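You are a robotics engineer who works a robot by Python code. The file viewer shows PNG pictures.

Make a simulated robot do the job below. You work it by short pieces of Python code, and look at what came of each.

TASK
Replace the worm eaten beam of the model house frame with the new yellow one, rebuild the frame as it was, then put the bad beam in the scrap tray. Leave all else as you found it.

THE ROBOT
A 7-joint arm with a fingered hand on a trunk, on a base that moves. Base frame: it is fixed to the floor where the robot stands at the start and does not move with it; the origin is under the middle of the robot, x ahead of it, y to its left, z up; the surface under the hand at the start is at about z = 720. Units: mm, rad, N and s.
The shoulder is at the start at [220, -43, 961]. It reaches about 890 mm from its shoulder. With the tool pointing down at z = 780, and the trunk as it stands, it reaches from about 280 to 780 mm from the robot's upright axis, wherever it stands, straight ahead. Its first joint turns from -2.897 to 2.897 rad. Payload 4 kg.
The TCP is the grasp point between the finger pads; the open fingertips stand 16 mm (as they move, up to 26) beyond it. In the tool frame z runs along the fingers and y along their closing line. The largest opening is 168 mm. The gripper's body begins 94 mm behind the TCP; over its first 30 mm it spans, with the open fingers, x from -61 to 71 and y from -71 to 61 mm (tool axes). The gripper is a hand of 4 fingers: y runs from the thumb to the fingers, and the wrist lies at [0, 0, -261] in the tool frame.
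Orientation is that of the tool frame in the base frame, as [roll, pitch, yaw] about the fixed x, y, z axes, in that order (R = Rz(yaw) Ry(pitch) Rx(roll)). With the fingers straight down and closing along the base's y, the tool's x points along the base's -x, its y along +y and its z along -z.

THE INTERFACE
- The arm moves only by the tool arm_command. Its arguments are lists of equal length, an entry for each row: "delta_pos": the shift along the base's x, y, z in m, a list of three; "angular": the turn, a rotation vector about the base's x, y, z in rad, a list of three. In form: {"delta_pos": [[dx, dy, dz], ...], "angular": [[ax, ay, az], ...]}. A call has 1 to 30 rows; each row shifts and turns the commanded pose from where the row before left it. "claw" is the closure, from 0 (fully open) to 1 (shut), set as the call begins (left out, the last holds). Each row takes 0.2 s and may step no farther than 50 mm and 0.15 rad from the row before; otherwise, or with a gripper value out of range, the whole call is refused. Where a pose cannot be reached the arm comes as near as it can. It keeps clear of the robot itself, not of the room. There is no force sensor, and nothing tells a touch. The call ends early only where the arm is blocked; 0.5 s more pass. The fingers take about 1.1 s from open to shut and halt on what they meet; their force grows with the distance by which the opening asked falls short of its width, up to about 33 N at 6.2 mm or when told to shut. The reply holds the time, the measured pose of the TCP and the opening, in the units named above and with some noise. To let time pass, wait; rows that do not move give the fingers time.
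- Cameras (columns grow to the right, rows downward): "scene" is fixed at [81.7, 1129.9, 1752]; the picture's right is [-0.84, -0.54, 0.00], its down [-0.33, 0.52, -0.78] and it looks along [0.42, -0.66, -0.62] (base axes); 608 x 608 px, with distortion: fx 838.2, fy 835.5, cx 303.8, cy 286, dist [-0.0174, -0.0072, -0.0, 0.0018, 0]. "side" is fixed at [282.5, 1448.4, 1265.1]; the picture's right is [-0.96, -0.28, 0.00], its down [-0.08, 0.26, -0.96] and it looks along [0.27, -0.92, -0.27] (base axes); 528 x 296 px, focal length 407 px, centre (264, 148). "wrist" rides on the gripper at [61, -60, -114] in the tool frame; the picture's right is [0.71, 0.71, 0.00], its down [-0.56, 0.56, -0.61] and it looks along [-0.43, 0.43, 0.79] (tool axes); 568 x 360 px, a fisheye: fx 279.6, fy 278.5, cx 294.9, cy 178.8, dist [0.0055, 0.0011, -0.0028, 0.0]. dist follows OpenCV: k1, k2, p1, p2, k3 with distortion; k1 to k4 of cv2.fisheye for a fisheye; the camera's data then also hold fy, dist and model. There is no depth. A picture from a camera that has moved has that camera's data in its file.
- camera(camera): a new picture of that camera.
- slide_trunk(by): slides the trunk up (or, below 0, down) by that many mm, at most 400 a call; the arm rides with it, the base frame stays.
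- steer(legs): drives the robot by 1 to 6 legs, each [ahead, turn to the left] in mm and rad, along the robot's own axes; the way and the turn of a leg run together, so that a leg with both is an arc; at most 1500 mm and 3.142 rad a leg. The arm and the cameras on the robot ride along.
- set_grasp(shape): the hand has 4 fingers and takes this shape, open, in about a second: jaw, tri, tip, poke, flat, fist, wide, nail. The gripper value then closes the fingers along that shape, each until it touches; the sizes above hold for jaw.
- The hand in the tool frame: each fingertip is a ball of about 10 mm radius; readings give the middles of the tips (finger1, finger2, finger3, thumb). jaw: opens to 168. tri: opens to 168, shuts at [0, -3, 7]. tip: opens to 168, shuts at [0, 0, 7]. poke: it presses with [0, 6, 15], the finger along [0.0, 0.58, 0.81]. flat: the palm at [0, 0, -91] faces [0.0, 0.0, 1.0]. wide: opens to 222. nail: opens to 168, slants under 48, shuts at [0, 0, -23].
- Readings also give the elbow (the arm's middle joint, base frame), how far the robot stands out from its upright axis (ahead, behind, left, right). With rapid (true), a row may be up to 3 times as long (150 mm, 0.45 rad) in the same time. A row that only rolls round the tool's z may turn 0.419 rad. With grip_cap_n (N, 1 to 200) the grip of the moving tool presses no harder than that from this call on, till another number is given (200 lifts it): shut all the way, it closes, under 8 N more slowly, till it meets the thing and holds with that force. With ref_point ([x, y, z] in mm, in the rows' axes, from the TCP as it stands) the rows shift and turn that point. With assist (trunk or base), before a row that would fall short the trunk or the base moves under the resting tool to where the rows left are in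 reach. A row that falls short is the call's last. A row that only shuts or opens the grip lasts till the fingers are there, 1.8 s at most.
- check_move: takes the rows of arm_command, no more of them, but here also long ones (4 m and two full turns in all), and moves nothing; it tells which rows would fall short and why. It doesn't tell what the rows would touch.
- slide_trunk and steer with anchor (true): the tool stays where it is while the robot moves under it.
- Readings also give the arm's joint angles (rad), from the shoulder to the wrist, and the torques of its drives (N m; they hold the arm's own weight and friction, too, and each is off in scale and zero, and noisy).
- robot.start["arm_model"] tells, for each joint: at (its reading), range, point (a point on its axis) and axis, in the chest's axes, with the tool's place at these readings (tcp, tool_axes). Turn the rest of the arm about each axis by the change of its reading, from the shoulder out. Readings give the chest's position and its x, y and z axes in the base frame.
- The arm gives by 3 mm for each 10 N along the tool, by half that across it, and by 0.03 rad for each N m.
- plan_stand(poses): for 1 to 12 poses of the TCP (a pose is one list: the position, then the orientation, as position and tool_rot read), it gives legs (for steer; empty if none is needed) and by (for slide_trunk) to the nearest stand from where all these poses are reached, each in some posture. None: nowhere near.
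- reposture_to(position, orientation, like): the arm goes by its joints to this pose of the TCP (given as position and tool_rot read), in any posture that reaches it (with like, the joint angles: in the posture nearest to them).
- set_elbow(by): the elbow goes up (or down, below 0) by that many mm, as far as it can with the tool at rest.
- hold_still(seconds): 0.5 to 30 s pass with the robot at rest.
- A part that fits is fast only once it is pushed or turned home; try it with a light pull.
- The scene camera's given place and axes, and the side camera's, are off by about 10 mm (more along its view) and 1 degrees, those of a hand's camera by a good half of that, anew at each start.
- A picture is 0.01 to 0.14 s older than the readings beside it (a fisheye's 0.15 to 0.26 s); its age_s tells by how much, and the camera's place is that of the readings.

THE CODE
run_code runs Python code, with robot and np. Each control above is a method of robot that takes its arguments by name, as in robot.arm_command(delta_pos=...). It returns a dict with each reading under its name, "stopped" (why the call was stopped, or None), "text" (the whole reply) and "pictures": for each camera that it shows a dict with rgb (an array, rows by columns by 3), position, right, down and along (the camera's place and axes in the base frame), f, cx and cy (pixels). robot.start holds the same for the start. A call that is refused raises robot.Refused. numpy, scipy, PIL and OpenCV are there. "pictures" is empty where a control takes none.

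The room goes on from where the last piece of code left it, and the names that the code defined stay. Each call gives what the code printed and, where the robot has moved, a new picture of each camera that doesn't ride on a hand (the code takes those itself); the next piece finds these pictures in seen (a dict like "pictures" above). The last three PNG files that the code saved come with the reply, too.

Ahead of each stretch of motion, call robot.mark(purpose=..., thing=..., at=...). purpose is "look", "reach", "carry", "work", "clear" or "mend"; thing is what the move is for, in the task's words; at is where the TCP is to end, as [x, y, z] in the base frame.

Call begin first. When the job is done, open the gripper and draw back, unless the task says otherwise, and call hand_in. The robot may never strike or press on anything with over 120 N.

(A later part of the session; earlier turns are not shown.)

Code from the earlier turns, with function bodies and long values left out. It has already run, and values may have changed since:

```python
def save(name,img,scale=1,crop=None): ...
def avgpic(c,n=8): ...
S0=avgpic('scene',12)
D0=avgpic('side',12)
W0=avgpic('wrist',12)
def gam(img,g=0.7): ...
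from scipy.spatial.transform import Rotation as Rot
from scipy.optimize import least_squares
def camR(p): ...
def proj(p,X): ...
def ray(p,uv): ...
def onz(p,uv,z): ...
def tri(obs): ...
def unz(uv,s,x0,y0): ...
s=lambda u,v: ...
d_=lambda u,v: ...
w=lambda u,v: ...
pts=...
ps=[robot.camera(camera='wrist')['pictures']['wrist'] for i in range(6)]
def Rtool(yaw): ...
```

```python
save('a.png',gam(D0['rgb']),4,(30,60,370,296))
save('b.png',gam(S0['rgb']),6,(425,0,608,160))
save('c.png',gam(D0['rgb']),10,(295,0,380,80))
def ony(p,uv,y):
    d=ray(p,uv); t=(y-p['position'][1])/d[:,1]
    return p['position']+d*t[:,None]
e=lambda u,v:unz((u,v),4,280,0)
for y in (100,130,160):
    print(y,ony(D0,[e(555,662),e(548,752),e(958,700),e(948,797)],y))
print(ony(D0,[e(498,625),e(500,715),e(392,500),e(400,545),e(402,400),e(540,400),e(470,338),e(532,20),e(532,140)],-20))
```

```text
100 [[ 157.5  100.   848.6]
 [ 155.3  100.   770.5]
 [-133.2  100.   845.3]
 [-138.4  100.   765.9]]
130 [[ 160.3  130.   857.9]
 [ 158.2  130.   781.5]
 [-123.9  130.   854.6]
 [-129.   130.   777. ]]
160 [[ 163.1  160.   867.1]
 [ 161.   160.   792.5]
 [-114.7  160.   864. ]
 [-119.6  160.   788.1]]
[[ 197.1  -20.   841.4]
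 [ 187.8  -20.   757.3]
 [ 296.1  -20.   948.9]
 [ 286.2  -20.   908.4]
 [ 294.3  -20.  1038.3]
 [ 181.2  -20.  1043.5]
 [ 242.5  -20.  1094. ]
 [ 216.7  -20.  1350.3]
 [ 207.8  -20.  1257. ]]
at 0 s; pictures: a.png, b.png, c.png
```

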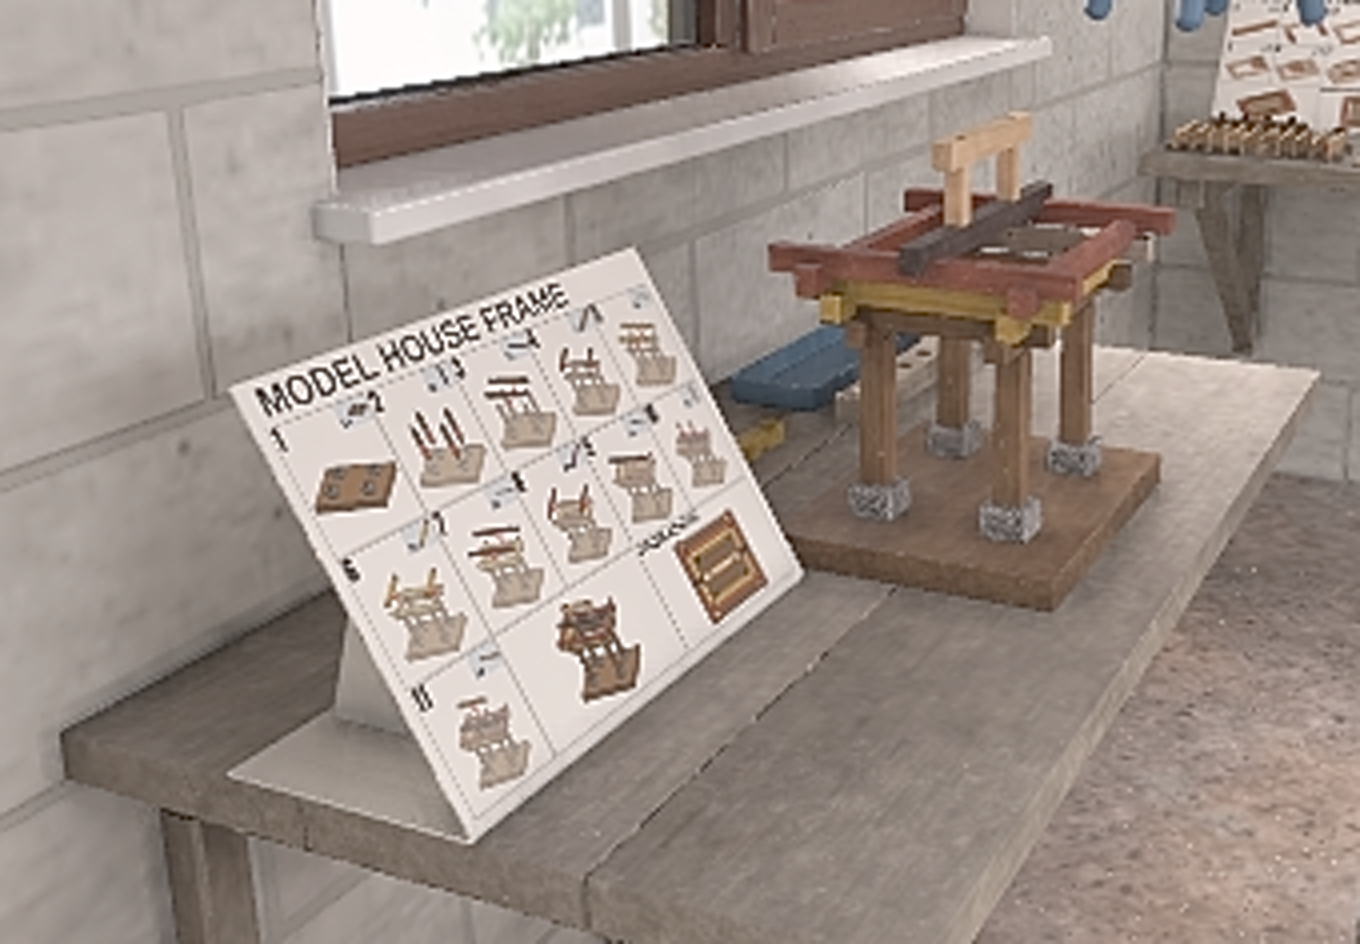

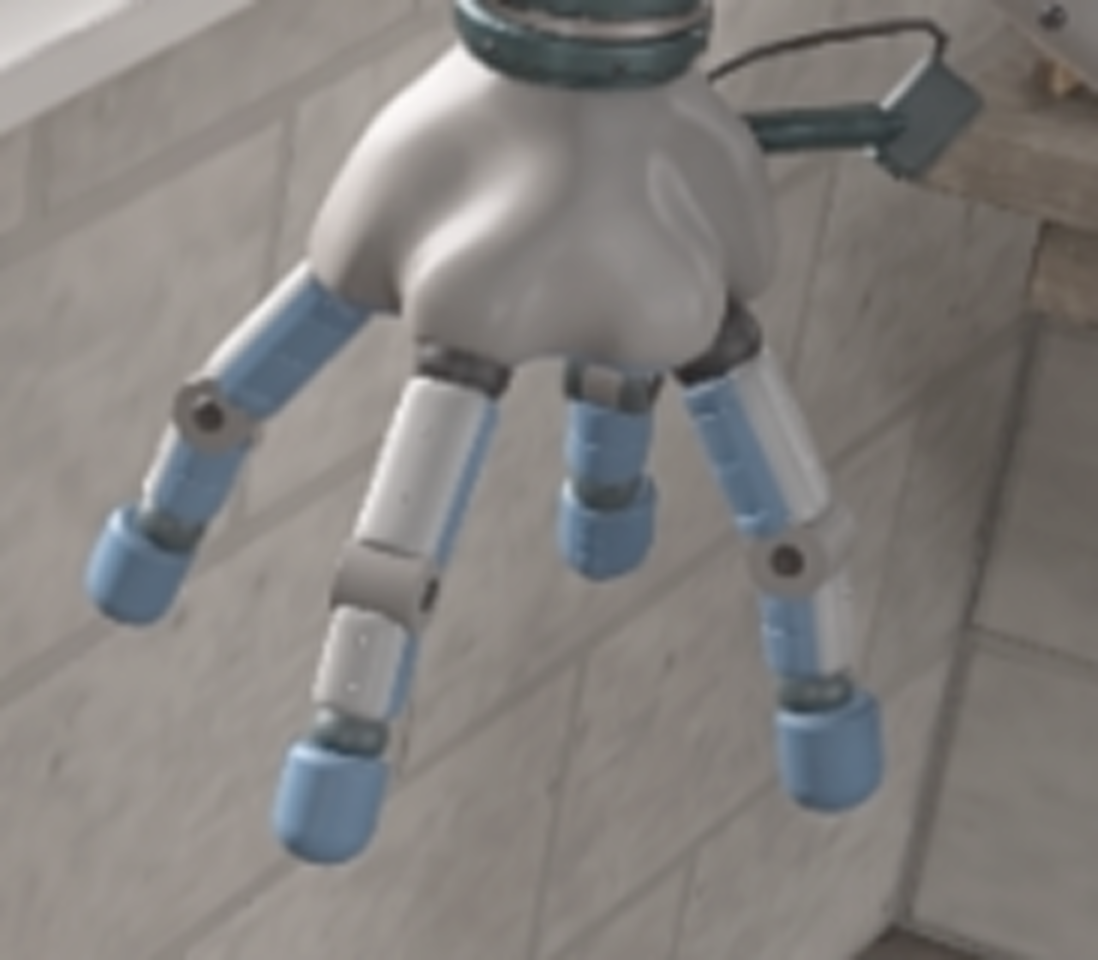

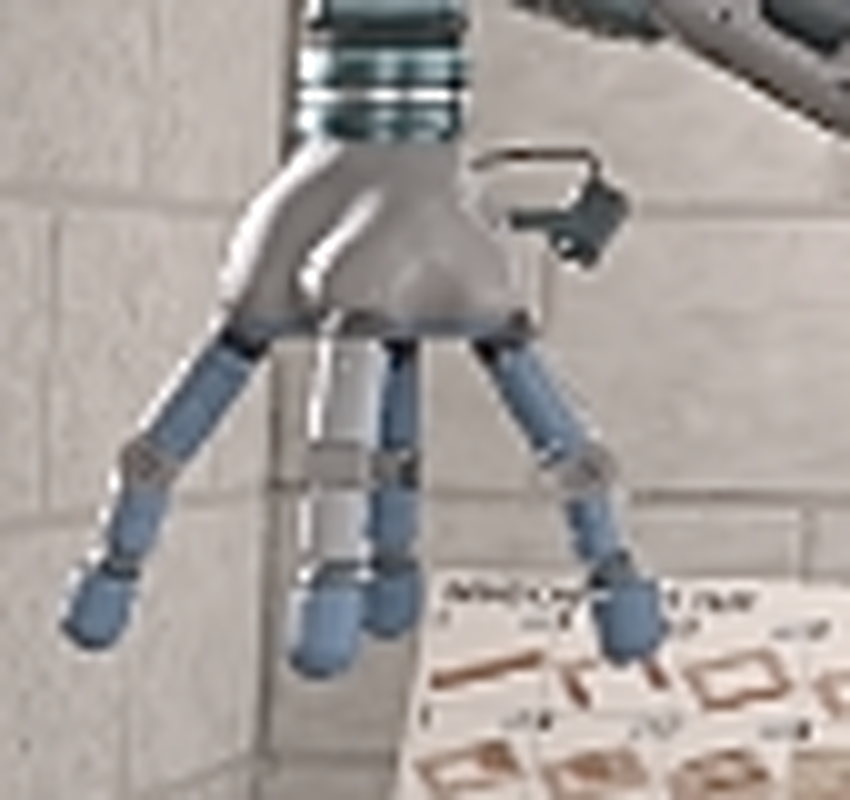

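```python
def adj(p,d):
    q=dict(p); R=camR(p)@Rot.from_rotvec(d[3:6]).as_matrix().T
    q['right'],q['down'],q['along']=R; q['position']=p['position']+d[:3]; return q
sb=lambda u,v:unz((u,v),6,425,0); dc=lambda u,v:unz((u,v),10,295,0); da=lambda u,v:unz((u,v),4,30,60); s2=lambda u,v:unz((u,v),2,0,0); w3=lambda u,v:unz((u,v),3,0,0)
tcp0=np.array([456.6,-22.8,1167.8])
tips=[tcp0+np.array(v) for v in ([93.6,0,-7],[0,93.6,-7],[-93.6,0,-7],[0,-93.6,-7])]
known=[('S',sb(135,582),tips[0]),('S',sb(327,815),tips[1]),('S',sb(832,762),tips[2]),('S',sb(604,535),tips[3]),
       ('D',dc(96,620),tips[0]),('D',dc(326,648),tips[1]),('D',dc(630,632),tips[2]),('D',dc(392,610),tips[3])]
name={id(S0):'S',id(D0):'D',id(W0):'W'}
obs={k:[(name[id(p)],uv) for p,uv in o] for k,o in pts.items()}
obs['table -x -y']=[('S',s2(1184,478)),('D',da(1318,371))]
obs['table +x -y']=[('S',s(785,62)),('W',w3(108,262))]
obs['sill +y front top']=[('S',s2(100,405)),('D',da(372,212))]
obs['sill +y wall top']=[('S',s2(60,382)),('D',da(314,205))]
obs['card -y top']=[('S',s2(355,439)),('D',da(636,248))]
obs['card -y bot']=[('S',s2(499,752)),('D',da(803,578))]
obs['card +y bot']=[('S',s2(109,1062)),('D',da(473,843))]
obs['base +x -y top']=[('W',w(661,427))]
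del obs['base +x -y top']
obs['redX+y +x,+y top']=[('S',s(195,482)),('D',d_(219,372))]
keys=list(obs)
C0={'S':S0,'D':D0,'W':W0}
X0=np.array([tri([(C0[c],uv) for c,uv in obs[k]])[0] for k in keys])
def res(x):
    C={c:adj(C0[c],x[6*i:6*i+6]) for i,c in enumerate('SDW')}
    X=x[18:].reshape(-1,3); r=[]
    for k,Xi in zip(keys,X):
        for c,uv in obs[k]: r+=list((proj(C[c],Xi)[0]-uv)/0.4)
    for c,uv,Xi in known: r+=list((proj(C[c],Xi)[0]-uv)/0.8)
    r+=list(x[0:3]/8)+list(x[3:6]/0.012)+list(x[6:9]/8)+list(x[9:12]/0.012)+list(x[12:15]/4)+list(x[15:18]/0.007)
    ix=keys.index
    for k in ['table -x -y','table +x -y']: r.append((X[ix(k),2]-720)/3)
    for grp in (['redX-y -x,-y top','redX-y -x,+y top','redX-y +x,-y top','redX-y +x,+y top','redX+y -x,+y top','redX+y -x,-y top','redX+y +x,+y top'],keys[:6],keys[6:9]):
        z=np.array([X[ix(k),2] for k in grp]); r+=list((z-z.mean())/0.5)
    return np.array(r)
sol=least_squares(res,np.r_[np.zeros(18),X0.ravel()],loss='soft_l1')
with np.printoptions(precision=4): print(sol.x[:18].reshape(3,6),sol.cost)
C1={c:adj(C0[c],sol.x[6*i:6*i+6]) for i,c in enumerate('SDW')}
for k,X in zip(keys,sol.x[18:].reshape(-1,3)): print(k,X,[np.round(proj(C1[c],X)[0]-uv,1) for c,uv in obs[k]])
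print([np.round(proj(C1[c],X)[0]-uv,1) for c,uv,X in known])
S1,D1,W1=C1['S'],C1['D'],C1['W']
print('table',onz(S1,[s(785,62),(591,237),(505,206),(91,563),(258,606),(0,452)],720))
print('tray',onz(S1,[s(362,375),s(440,415),s(755,118)],745),onz(W1,[w(115,197),w(60,320)],745))
print('new',onz(S1,[s(70,790),s(300,640)],740),onz(W1,[w(573,578),w(546,606)],740))
print('holder',onz(W1,[w(152,143),w(210,202),w(474,453),w(140,87),w(110,140),w(528,462),w(492,505)],745))
print('sill',onz(S1,[s2(100,405),s2(500,205),s2(900,12)],sol.x[18:].reshape(-1,3)[keys.index('sill +y front top'),2]))
```

```text
[[  7.347    0.2424   0.3766   0.0013   0.0115   0.0031]
 [ -1.3601   0.2051   6.6098   0.0043   0.0124  -0.0094]
 [  4.1456   1.6347 -12.9533   0.0003   0.0102  -0.0004]] 21.180834851449138
ridge -y -x top [ 592.6   44.2 1071.1] [array([0.2, 0.2]), array([-0.2,  0.3]), array([0.2, 0.4])]
ridge -y +x top [ 610.3   41.6 1071.4] [array([-0.1,  0.2]), array([-0. , -0.1])]
ridge +y -x top [ 615.5  229.7 1070.9] [array([-0.1, -0.5]), array([0.2, 0.1]), array([0.2, 0.2])]
ridge +y +x top [ 631.3  229.5 1071.4] [array([0.1, 0.3]), array([-0.2,  0.1]), array([-0.1,  0.1])]
hole -y [ 606.2   77.  1071. ] [array([ 0.1, -0.1]), array([-0. ,  0.1])]
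hole +y [ 620.2  195.6 1071.2] [array([-0.1, -0.2]), array([ 0.1, -0.2])]
dark -y -x top [585.5 -19.1 998.6] [array([ 0. , -0.3]), array([0.1, 0. ])]
dark -y +x top [602.1 -20.4 998.8] [array([-0.3, -0.2]), array([ 0.1, -0.2])]
dark +y -x top [622.7 293.3 998.9] [array([0. , 0.2]), array([-0.1,  0. ])]
redX-y -x,-y top [468.1  10.5 987.8] [array([0.1, 0.2]), array([-0.1,  0. ])]
redX-y -x,+y top [470.9  27.2 987.3] [array([ 0.2, -0.3]), array([0. , 0.2])]
redX-y +x,-y top [722.7 -18.5 987.9] [array([-0.2,  0.2]), array([-0. , -0.2])]
redX-y +x,+y top [724.8  -1.8 987.9] [array([-0.1,  0.1]), array([ 0. , -0.2])]
redX+y -x,+y top [501.1 293.  987.7] [array([-0.2, -0.1]), array([ 0.1, -0.3])]
redX+y -x,-y top [499.5 274.8 987.2] [array([ 0. , -0.3]), array([0.2, 0.2])]
base -x -y top [470.6  -6.2 747.5] [array([ 0.2, -0. ]), array([-0.2,  0.4]), array([0.3, 0.2])]
base -x +y top [507.8 307.4 747.8] [array([-0.3,  0.1]), array([-0. , -0.3]), array([ 0.3, -1.3])]
table -x -y [ 347.4 -429.3  720. ] [array([-0., -0.]), array([0.1, 0. ])]
table +x -y [ 961.4 -495.7  719.9] [array([-0., -0.]), array([ 0., -0.])]
sill +y front top [1021.1  405.1 1024.9] [array([0.2, 0.1]), array([-0.4, -0.2])]
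sill +y wall top [1074.5  398.1 1024.4] [array([-0.2, -0.1]), array([0.4, 0.2])]
card -y top [863.9 286.1 983.3] [array([0.2, 0.1]), array([-0.5, -0.2])]
card -y bot [715.5 307.4 723.9] [array([0.1, 0.1]), array([-0.2, -0.1])]
card +y bot [768.4 716.8 722.7] [array([-0., -0.]), array([0.1, 0. ])]
redX+y +x,+y top [757.2 263.4 987.7] [array([0.1, 0.1]), array([-0.3, -0.1])]
[array([ 0.5, -0.7]), array([-0.2,  0.2]), array([-0.7,  0.6]), array([ 0.3, -0. ]), array([ 0.1, -0.2]), array([-0.3, -0.1]), array([-0.1,  0.3]), array([-0.3, -0.2])]
table [[ 961.3 -495.5  720. ]
 [ 350.7 -434.7  720. ]
 [ 550.6 -446.9  720. ]
 [ 688.6  725.6  720. ]
 [ 456.4  652.   720. ]
 [ 948.4  657.9  720. ]]
tray [[ 956.8 -116.8  745. ]
 [ 911.6 -109.6  745. ]
 [ 925.3 -401.6  745. ]] [[ 819.6 -389.7  745. ]
 [ 925.4 -400.1  745. ]]
new [[893.  174.7 740. ]
 [874.   48.7 740. ]] [[841.1 -15.3 740. ]
 [872.3 -17.5 740. ]]
holder [[ 773.3 -378.9  745. ]
 [ 779.7 -325.4  745. ]
 [ 805.  -108.   745. ]
 [ 749.4 -402.7  745. ]
 [ 790.2 -408.7  745. ]
 [ 787.2  -79.1  745. ]
 [ 828.   -81.6  745. ]]
sill [[1021.4  405.1 1024.9]
 [ 960.   -53.2 1024.9]
 [ 858.3 -734.8 1024.9]]
at 0 s; pictures: none, as the robot has not moved
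```

```python
LOG=[]
def show(r,short=False):
    LOG.append({k:v for k,v in r.items() if k not in('pictures',)})
    print('t',r['time'],'pos',r['position'],'rot',r['tool_rot'],'open',r['opening'],'stopped',r['stopped'])
    if not short:
        print('  tips',r['fingertips']); print('  q',r['joint angles'],'elbow',r['elbow'],'chest',r['chest position']); print('  tau',r['joint torques'])
robot.mark(purpose='reach',thing='top beam of the frame with its posts and ridge',at=[613,136,1004])
r=robot.steer(legs=[[150,0]])
print(r['text']); show(r)
Wa=avgpic('wrist',6); Sa=avgpic('scene',6); Da=avgpic('side',6)
print(Wa['position'])
save('a.png',gam(Wa['rgb']),3)
```

```text
time: 1.6
position: [608.4, -23.3, 1168.1]
tool_rot: [-3.141, -0.002, 3.141]
opening: 168.1
shape: jaw
fingertips: [[93.2, -0.1, 7.1], [0.2, 92.7, 6.8], [-93.6, 0.2, 6.9], [0.2, -93.3, 7.7]]
joint angles: [0.264, -0.349, -0.225, 1.478, 0.0, 1.888, -1.484]
joint torques: [-0.1, -0.04, -4.59, -6.03, -0.05, 0.06, 0.02]
elbow: [346.6, -43.2, 1305.6]
trunk travel left (down, up): [-525.0, 65.0]
robot x, y, heading: [147.6, 1.8, -0.002]
stands out: [562.0, 255.0, 267.0, 267.0]
chest position: [151.7, 1.3, 1041.4]
chest axes: [[1.0, 0.0, -0.0004], [0.0, 1.0, 0.0], [0.0004, 0.0, 1.0]]
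t 1.6 pos [608.4, -23.3, 1168.1] rot [-3.141, -0.002, 3.141] open 168.1 stopped None
  tips [[93.2, -0.1, 7.1], [0.2, 92.7, 6.8], [-93.6, 0.2, 6.9], [0.2, -93.3, 7.7]]
  q [0.264, -0.349, -0.225, 1.478, 0.0, 1.888, -1.484] elbow [346.6, -43.2, 1305.6] chest [151.7, 1.3, 1041.4]
  tau [-0.1, -0.04, -4.59, -6.03, -0.05, 0.06, 0.02]
[ 549.6  -83.2 1282.2]
at 2 s; pictures: scene, side, a.png
```

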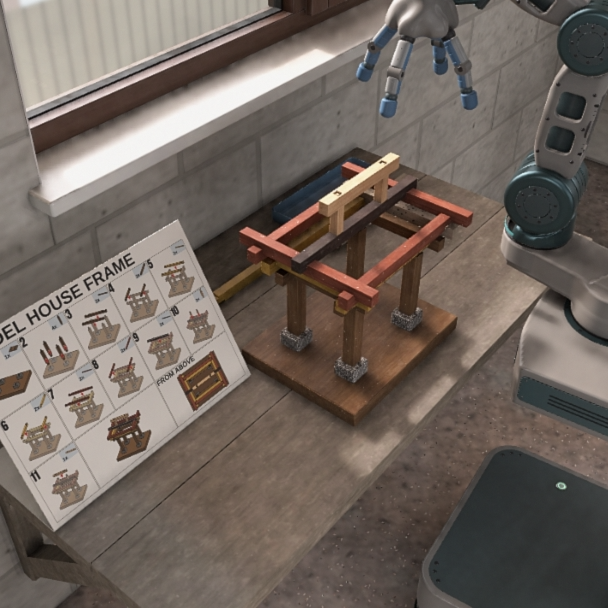

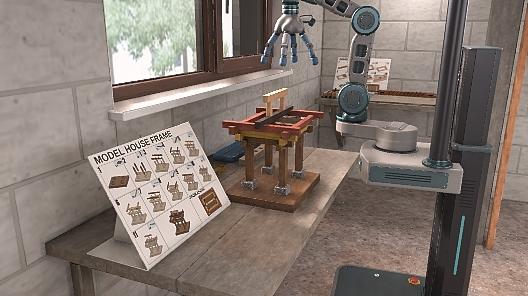

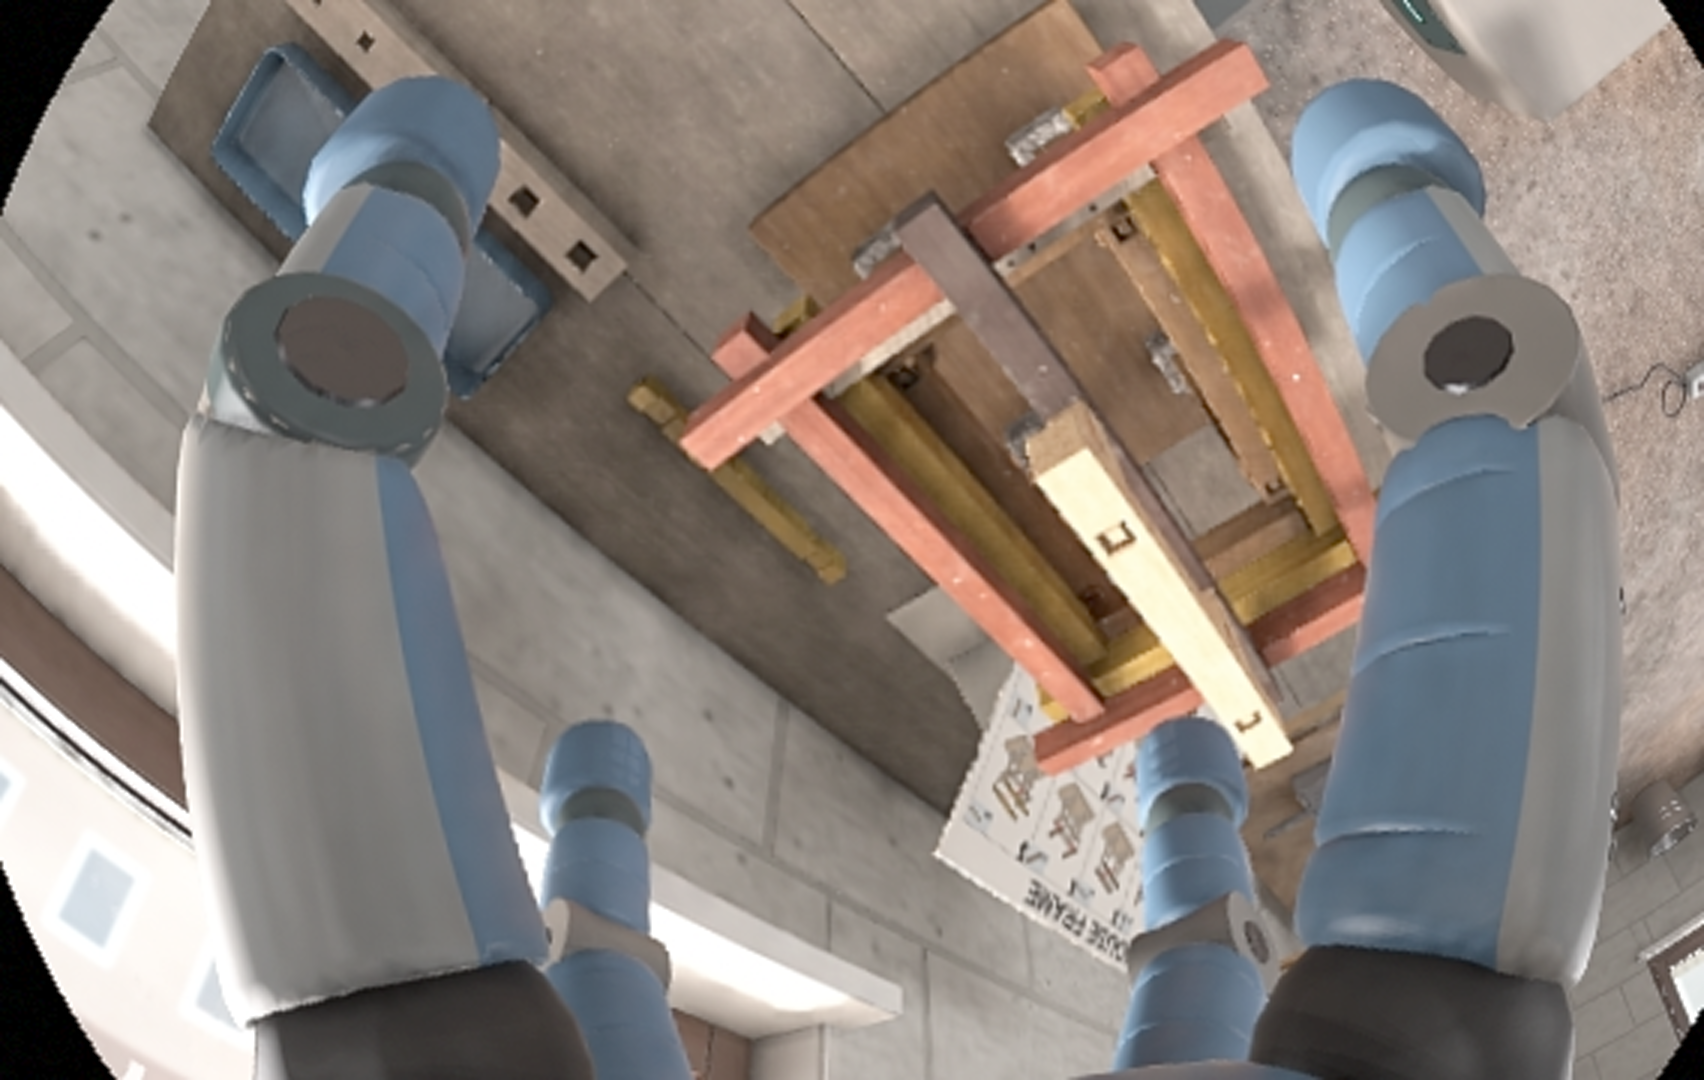

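```python
save('a.png',gam(Wa['rgb']),12,(195,110,300,205))
save('b.png',gam(Wa['rgb']),6,(220,5,470,265))
save('c.png',gam(S0['rgb']),14,(205,255,285,315))
```

```text
at 2 s; pictures: a.png, b.png, c.png
```

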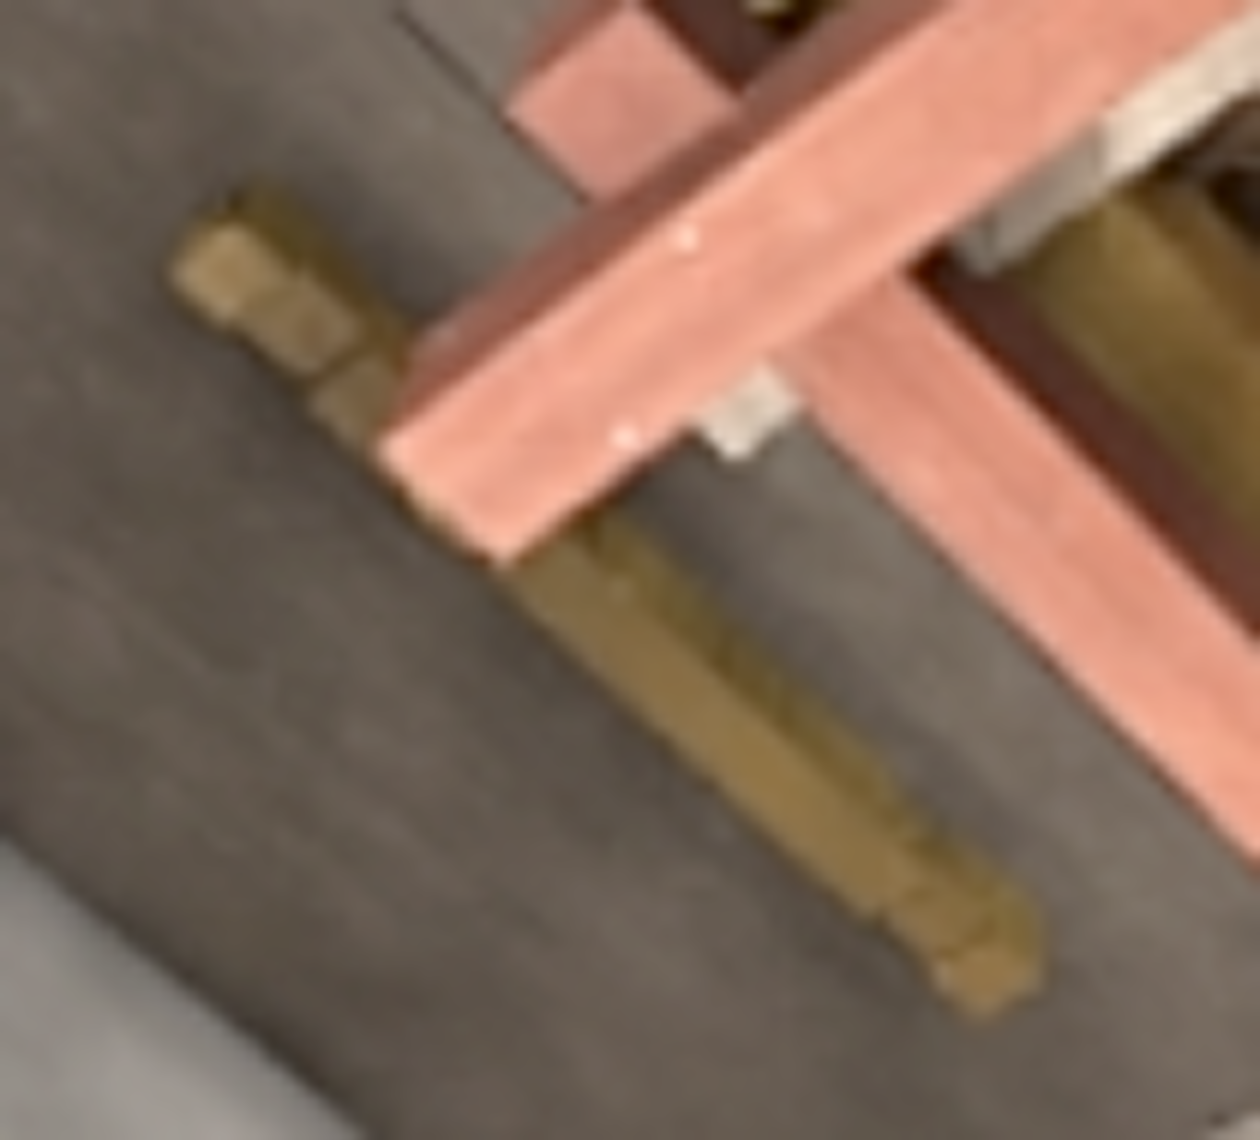

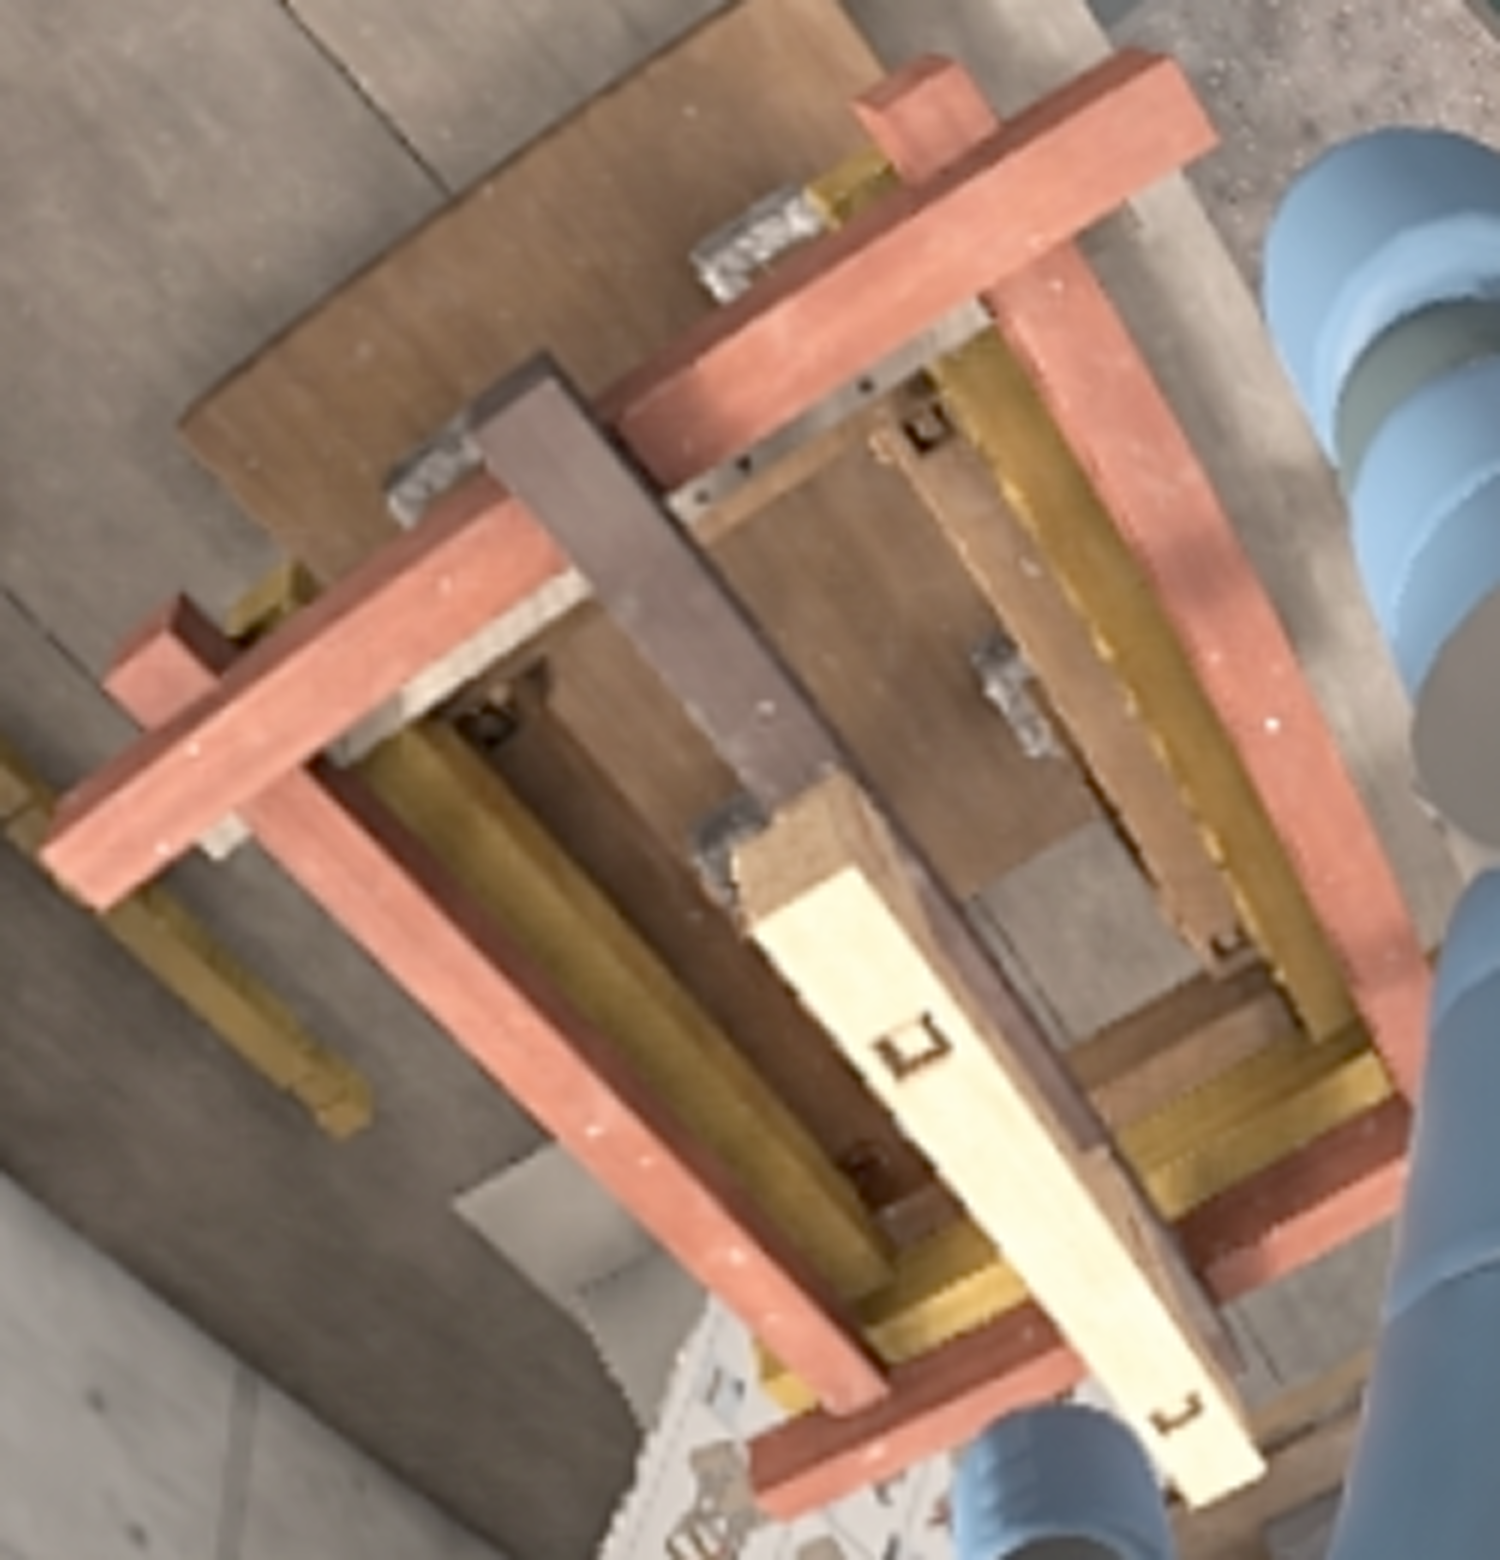

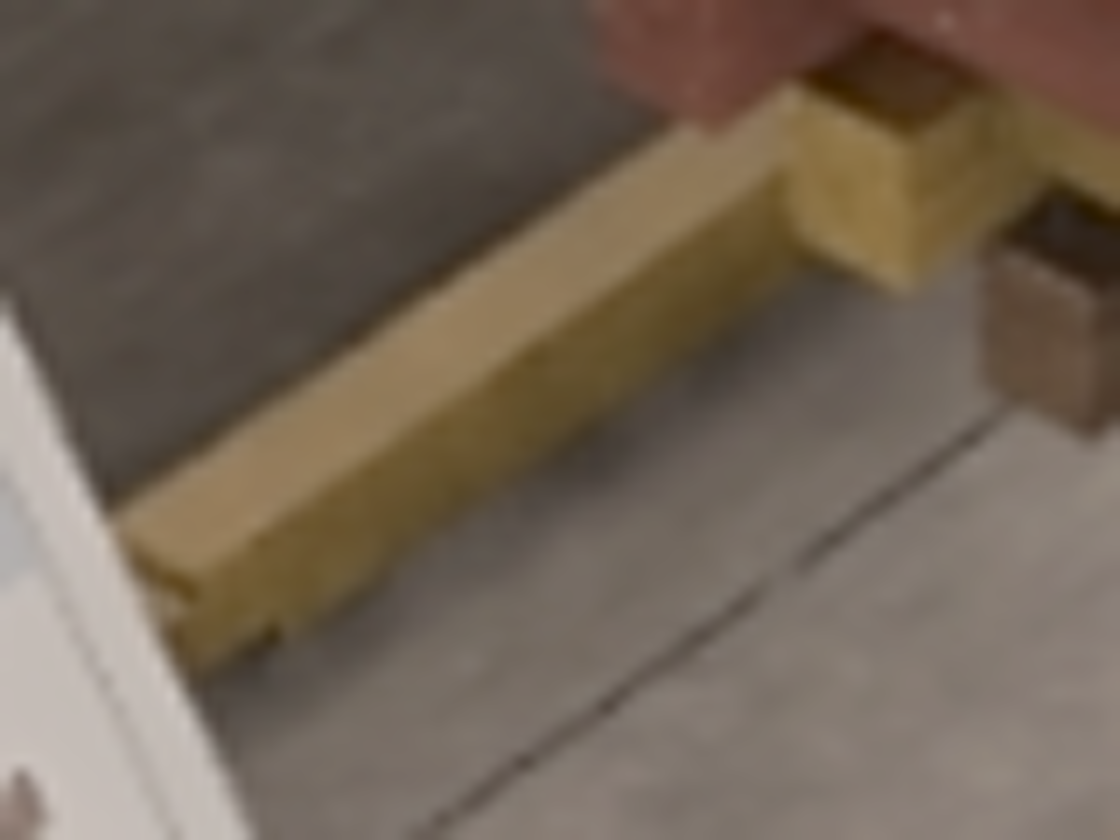

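```python
R0=np.diag([-1.,1.,-1.])
def Rcam(adeg): return Rot.from_euler('z',np.radians(adeg-225)).as_matrix()@R0
cmd={'p':np.array([608.4,-22.9,1168.0]),'R':R0.copy()}
def rounded(wps,rad):
    wps=[np.array(w,float) for w in wps]; out=[wps[0]]
    if np.isscalar(rad): rad=[rad]*(len(wps)-2)
    for i in range(1,len(wps)-1):
        a,b,c=wps[i-1],wps[i],wps[i+1]
        la,lc=np.linalg.norm(b-a),np.linalg.norm(c-b)
        rr=rad[i-1]; ra,rc=(rr,rr) if np.isscalar(rr) else rr
        ra=min(ra,la*(1.0 if i==1 else 0.5)); rc=min(rc,lc*(1.0 if i==len(wps)-2 else 0.5))
        p0=b+(a-b)/la*ra; p2=b+(c-b)/lc*rc
        for t in np.linspace(0,1,25): out.append((1-t)**2*p0+2*t*(1-t)*b+t*t*p2)
    out.append(wps[-1]); out=np.array(out)
    sd=np.r_[0,np.cumsum(np.linalg.norm(np.diff(out,axis=0),axis=1))]
    keep=np.r_[True,np.diff(sd)>1e-9]
    return out[keep],sd[keep]
def plan(wps,R1=None,rad=40,vmax=42,acc=12,rotspan=(0,1),vend=3,vstart=3,wmax=0.14):
    # rows along a rounded polyline; vmax mm/row, acc mm/row^2
    pts_,sd=rounded([cmd['p']]+list(wps),rad); L=sd[-1]
    R1=cmd['R'] if R1 is None else R1
    rv=Rot.from_matrix(R1@cmd['R'].T).as_rotvec(); ang=np.linalg.norm(rv)
    ss=np.linspace(0,L,600)
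    def fr(s_):
        t=np.clip((s_/L-rotspan[0])/(rotspan[1]-rotspan[0]),0,1); k=0.25
        return np.where(t<k,t*t/(2*k*(1-k)),np.where(t>1-k,1-(1-t)**2/(2*k*(1-k)),(t-k/2)/(1-k)))
    v=np.full_like(ss,float(vmax))
    if ang>1e-6: v=np.minimum(v,wmax/np.maximum(np.gradient(fr(ss),ss)*ang,1e-9))
    v[0]=vstart; v[-1]=vend; ds=ss[1]
    for i in range(1,len(v)): v[i]=min(v[i],np.sqrt(v[i-1]**2+2*acc*ds))
    for i in range(len(v)-2,-1,-1): v[i]=min(v[i],np.sqrt(v[i+1]**2+2*acc*ds))
    T=np.r_[0,np.cumsum(2*ds/(v[1:]+v[:-1]))]; n=max(1,int(np.ceil(T[-1])))
    sk=np.interp(np.linspace(0,T[-1],n+1),T,ss)
    pk=np.c_[[np.interp(sk,sd,pts_[:,j]) for j in range(3)]].T
    fk=fr(sk)
    return np.diff(pk,axis=0),np.outer(np.diff(fk),rv)
def rows(dp,da,claw=None,quiet=False,**kw):
    dp=np.array(dp,float); da=np.array(da,float)
    args=dict(delta_pos=(dp/1000).tolist(),angular=da.tolist(),**kw)
    if claw is not None: args['claw']=float(claw)
    r=robot.arm_command(**args)
    cmd['p']=cmd['p']+dp.sum(0)
    for a in da: cmd['R']=Rot.from_rotvec(a).as_matrix()@cmd['R']
    Rm=Rot.from_euler('xyz',r['tool_rot']).as_matrix()
    r['perr']=np.array(r['position'])-cmd['p']; r['rerr']=Rot.from_matrix(Rm@cmd['R'].T).as_rotvec()*1000
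    r['cmd_p']=cmd['p'].copy(); r['cmd_R']=cmd['R'].copy()
    show(r,quiet); print('  rows',len(dp),'cmd',cmd['p'],'perr',r['perr'],'rerr mrad',r['rerr'])
    first=r['text'].split('\n')[0]
    if not first.startswith('time'): print('  TEXT',first)
    cmd['last']=r
    return r
def go(wps,R1=None,claw=None,cap=None,quiet=False,check=True,**kw):
    dp,da=plan(wps,R1,**kw)
    assert len(dp)<=30,len(dp)
    ex={} if cap is None else {'grip_cap_n':cap}
    return rows(dp,da,claw,quiet,**ex)
def chk(wps,R1=None,**kw):
    dp,da=plan(wps,R1,**kw)
    print(len(dp),robot.check_move(delta_pos=(dp/1000).tolist(),angular=da.tolist())['text'])
def clawr(r): return 1-(2*r-20)/168
YAW=-6.6
chk([[613,136,1125]],Rcam(180+YAW))
r=go([[613,136,1125]],Rcam(180+YAW),claw=clawr(42))
print(r['text'])
Wb=avgpic('wrist',6); Sb=avgpic('scene',6); Db=avgpic('side',6); rb=r
print(Wb['position'])
save('a.png',gam(Wb['rgb']),3)
```

```text
10 every row is in reach
fingertips at the last pose, as now bent (base frame): [[555.0, 209.0, 1117.0], [686.0, 194.0, 1117.0], [671.0, 64.0, 1117.0], [540.0, 79.0, 1117.0]]
t 4.0 pos [612.1, 136.6, 1123.6] rot [-3.138, 0.003, 2.241] open 64.0 stopped None
  tips [[41.1, 0.1, 7.2], [1.0, 40.6, 6.5], [-40.8, 0.0, 7.5], [-0.6, -41.9, 7.8]]
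  q [-0.22, -0.173, -0.204, 1.62, -0.021, 1.73, -0.257] elbow [355.7, 29.3, 1306.9] chest [151.3, -0.4, 1042.0]
  tau [0.49, -0.56, -5.36, -5.99, 0.08, -0.02, 0.01]
  rows 10 cmd [ 613.  136. 1125.] perr [-0.9  0.6 -1.4] rerr mrad [-4.6  1.  -0. ]
time: 4.0
position: [612.1, 136.6, 1123.6]
tool_rot: [-3.138, 0.003, 2.241]
opening: 64.0
shape: jaw
fingertips: [[41.1, 0.1, 7.2], [1.0, 40.6, 6.5], [-40.8, 0.0, 7.5], [-0.6, -41.9, 7.8]]
joint angles: [-0.22, -0.173, -0.204, 1.62, -0.021, 1.73, -0.257]
joint torques: [0.49, -0.56, -5.36, -5.99, 0.08, -0.02, 0.01]
elbow: [355.7, 29.3, 1306.9]
joints allow a turn about the tool's z of: [3.665, -2.967]
trunk travel left (down, up): [-525.0, 65.0]
robot x, y, heading: [147.3, 1.8, -0.002]
stands out: [534.0, 255.0, 267.0, 267.0]
chest position: [151.3, -0.4, 1042.0]
chest axes: [[1.0, 0.0, 0.0], [0.0, 1.0, -0.0001], [0.0, 0.0001, 1.0]]
[ 527.8  146.1 1237.1]
at 4 s; pictures: scene, side, a.png
```

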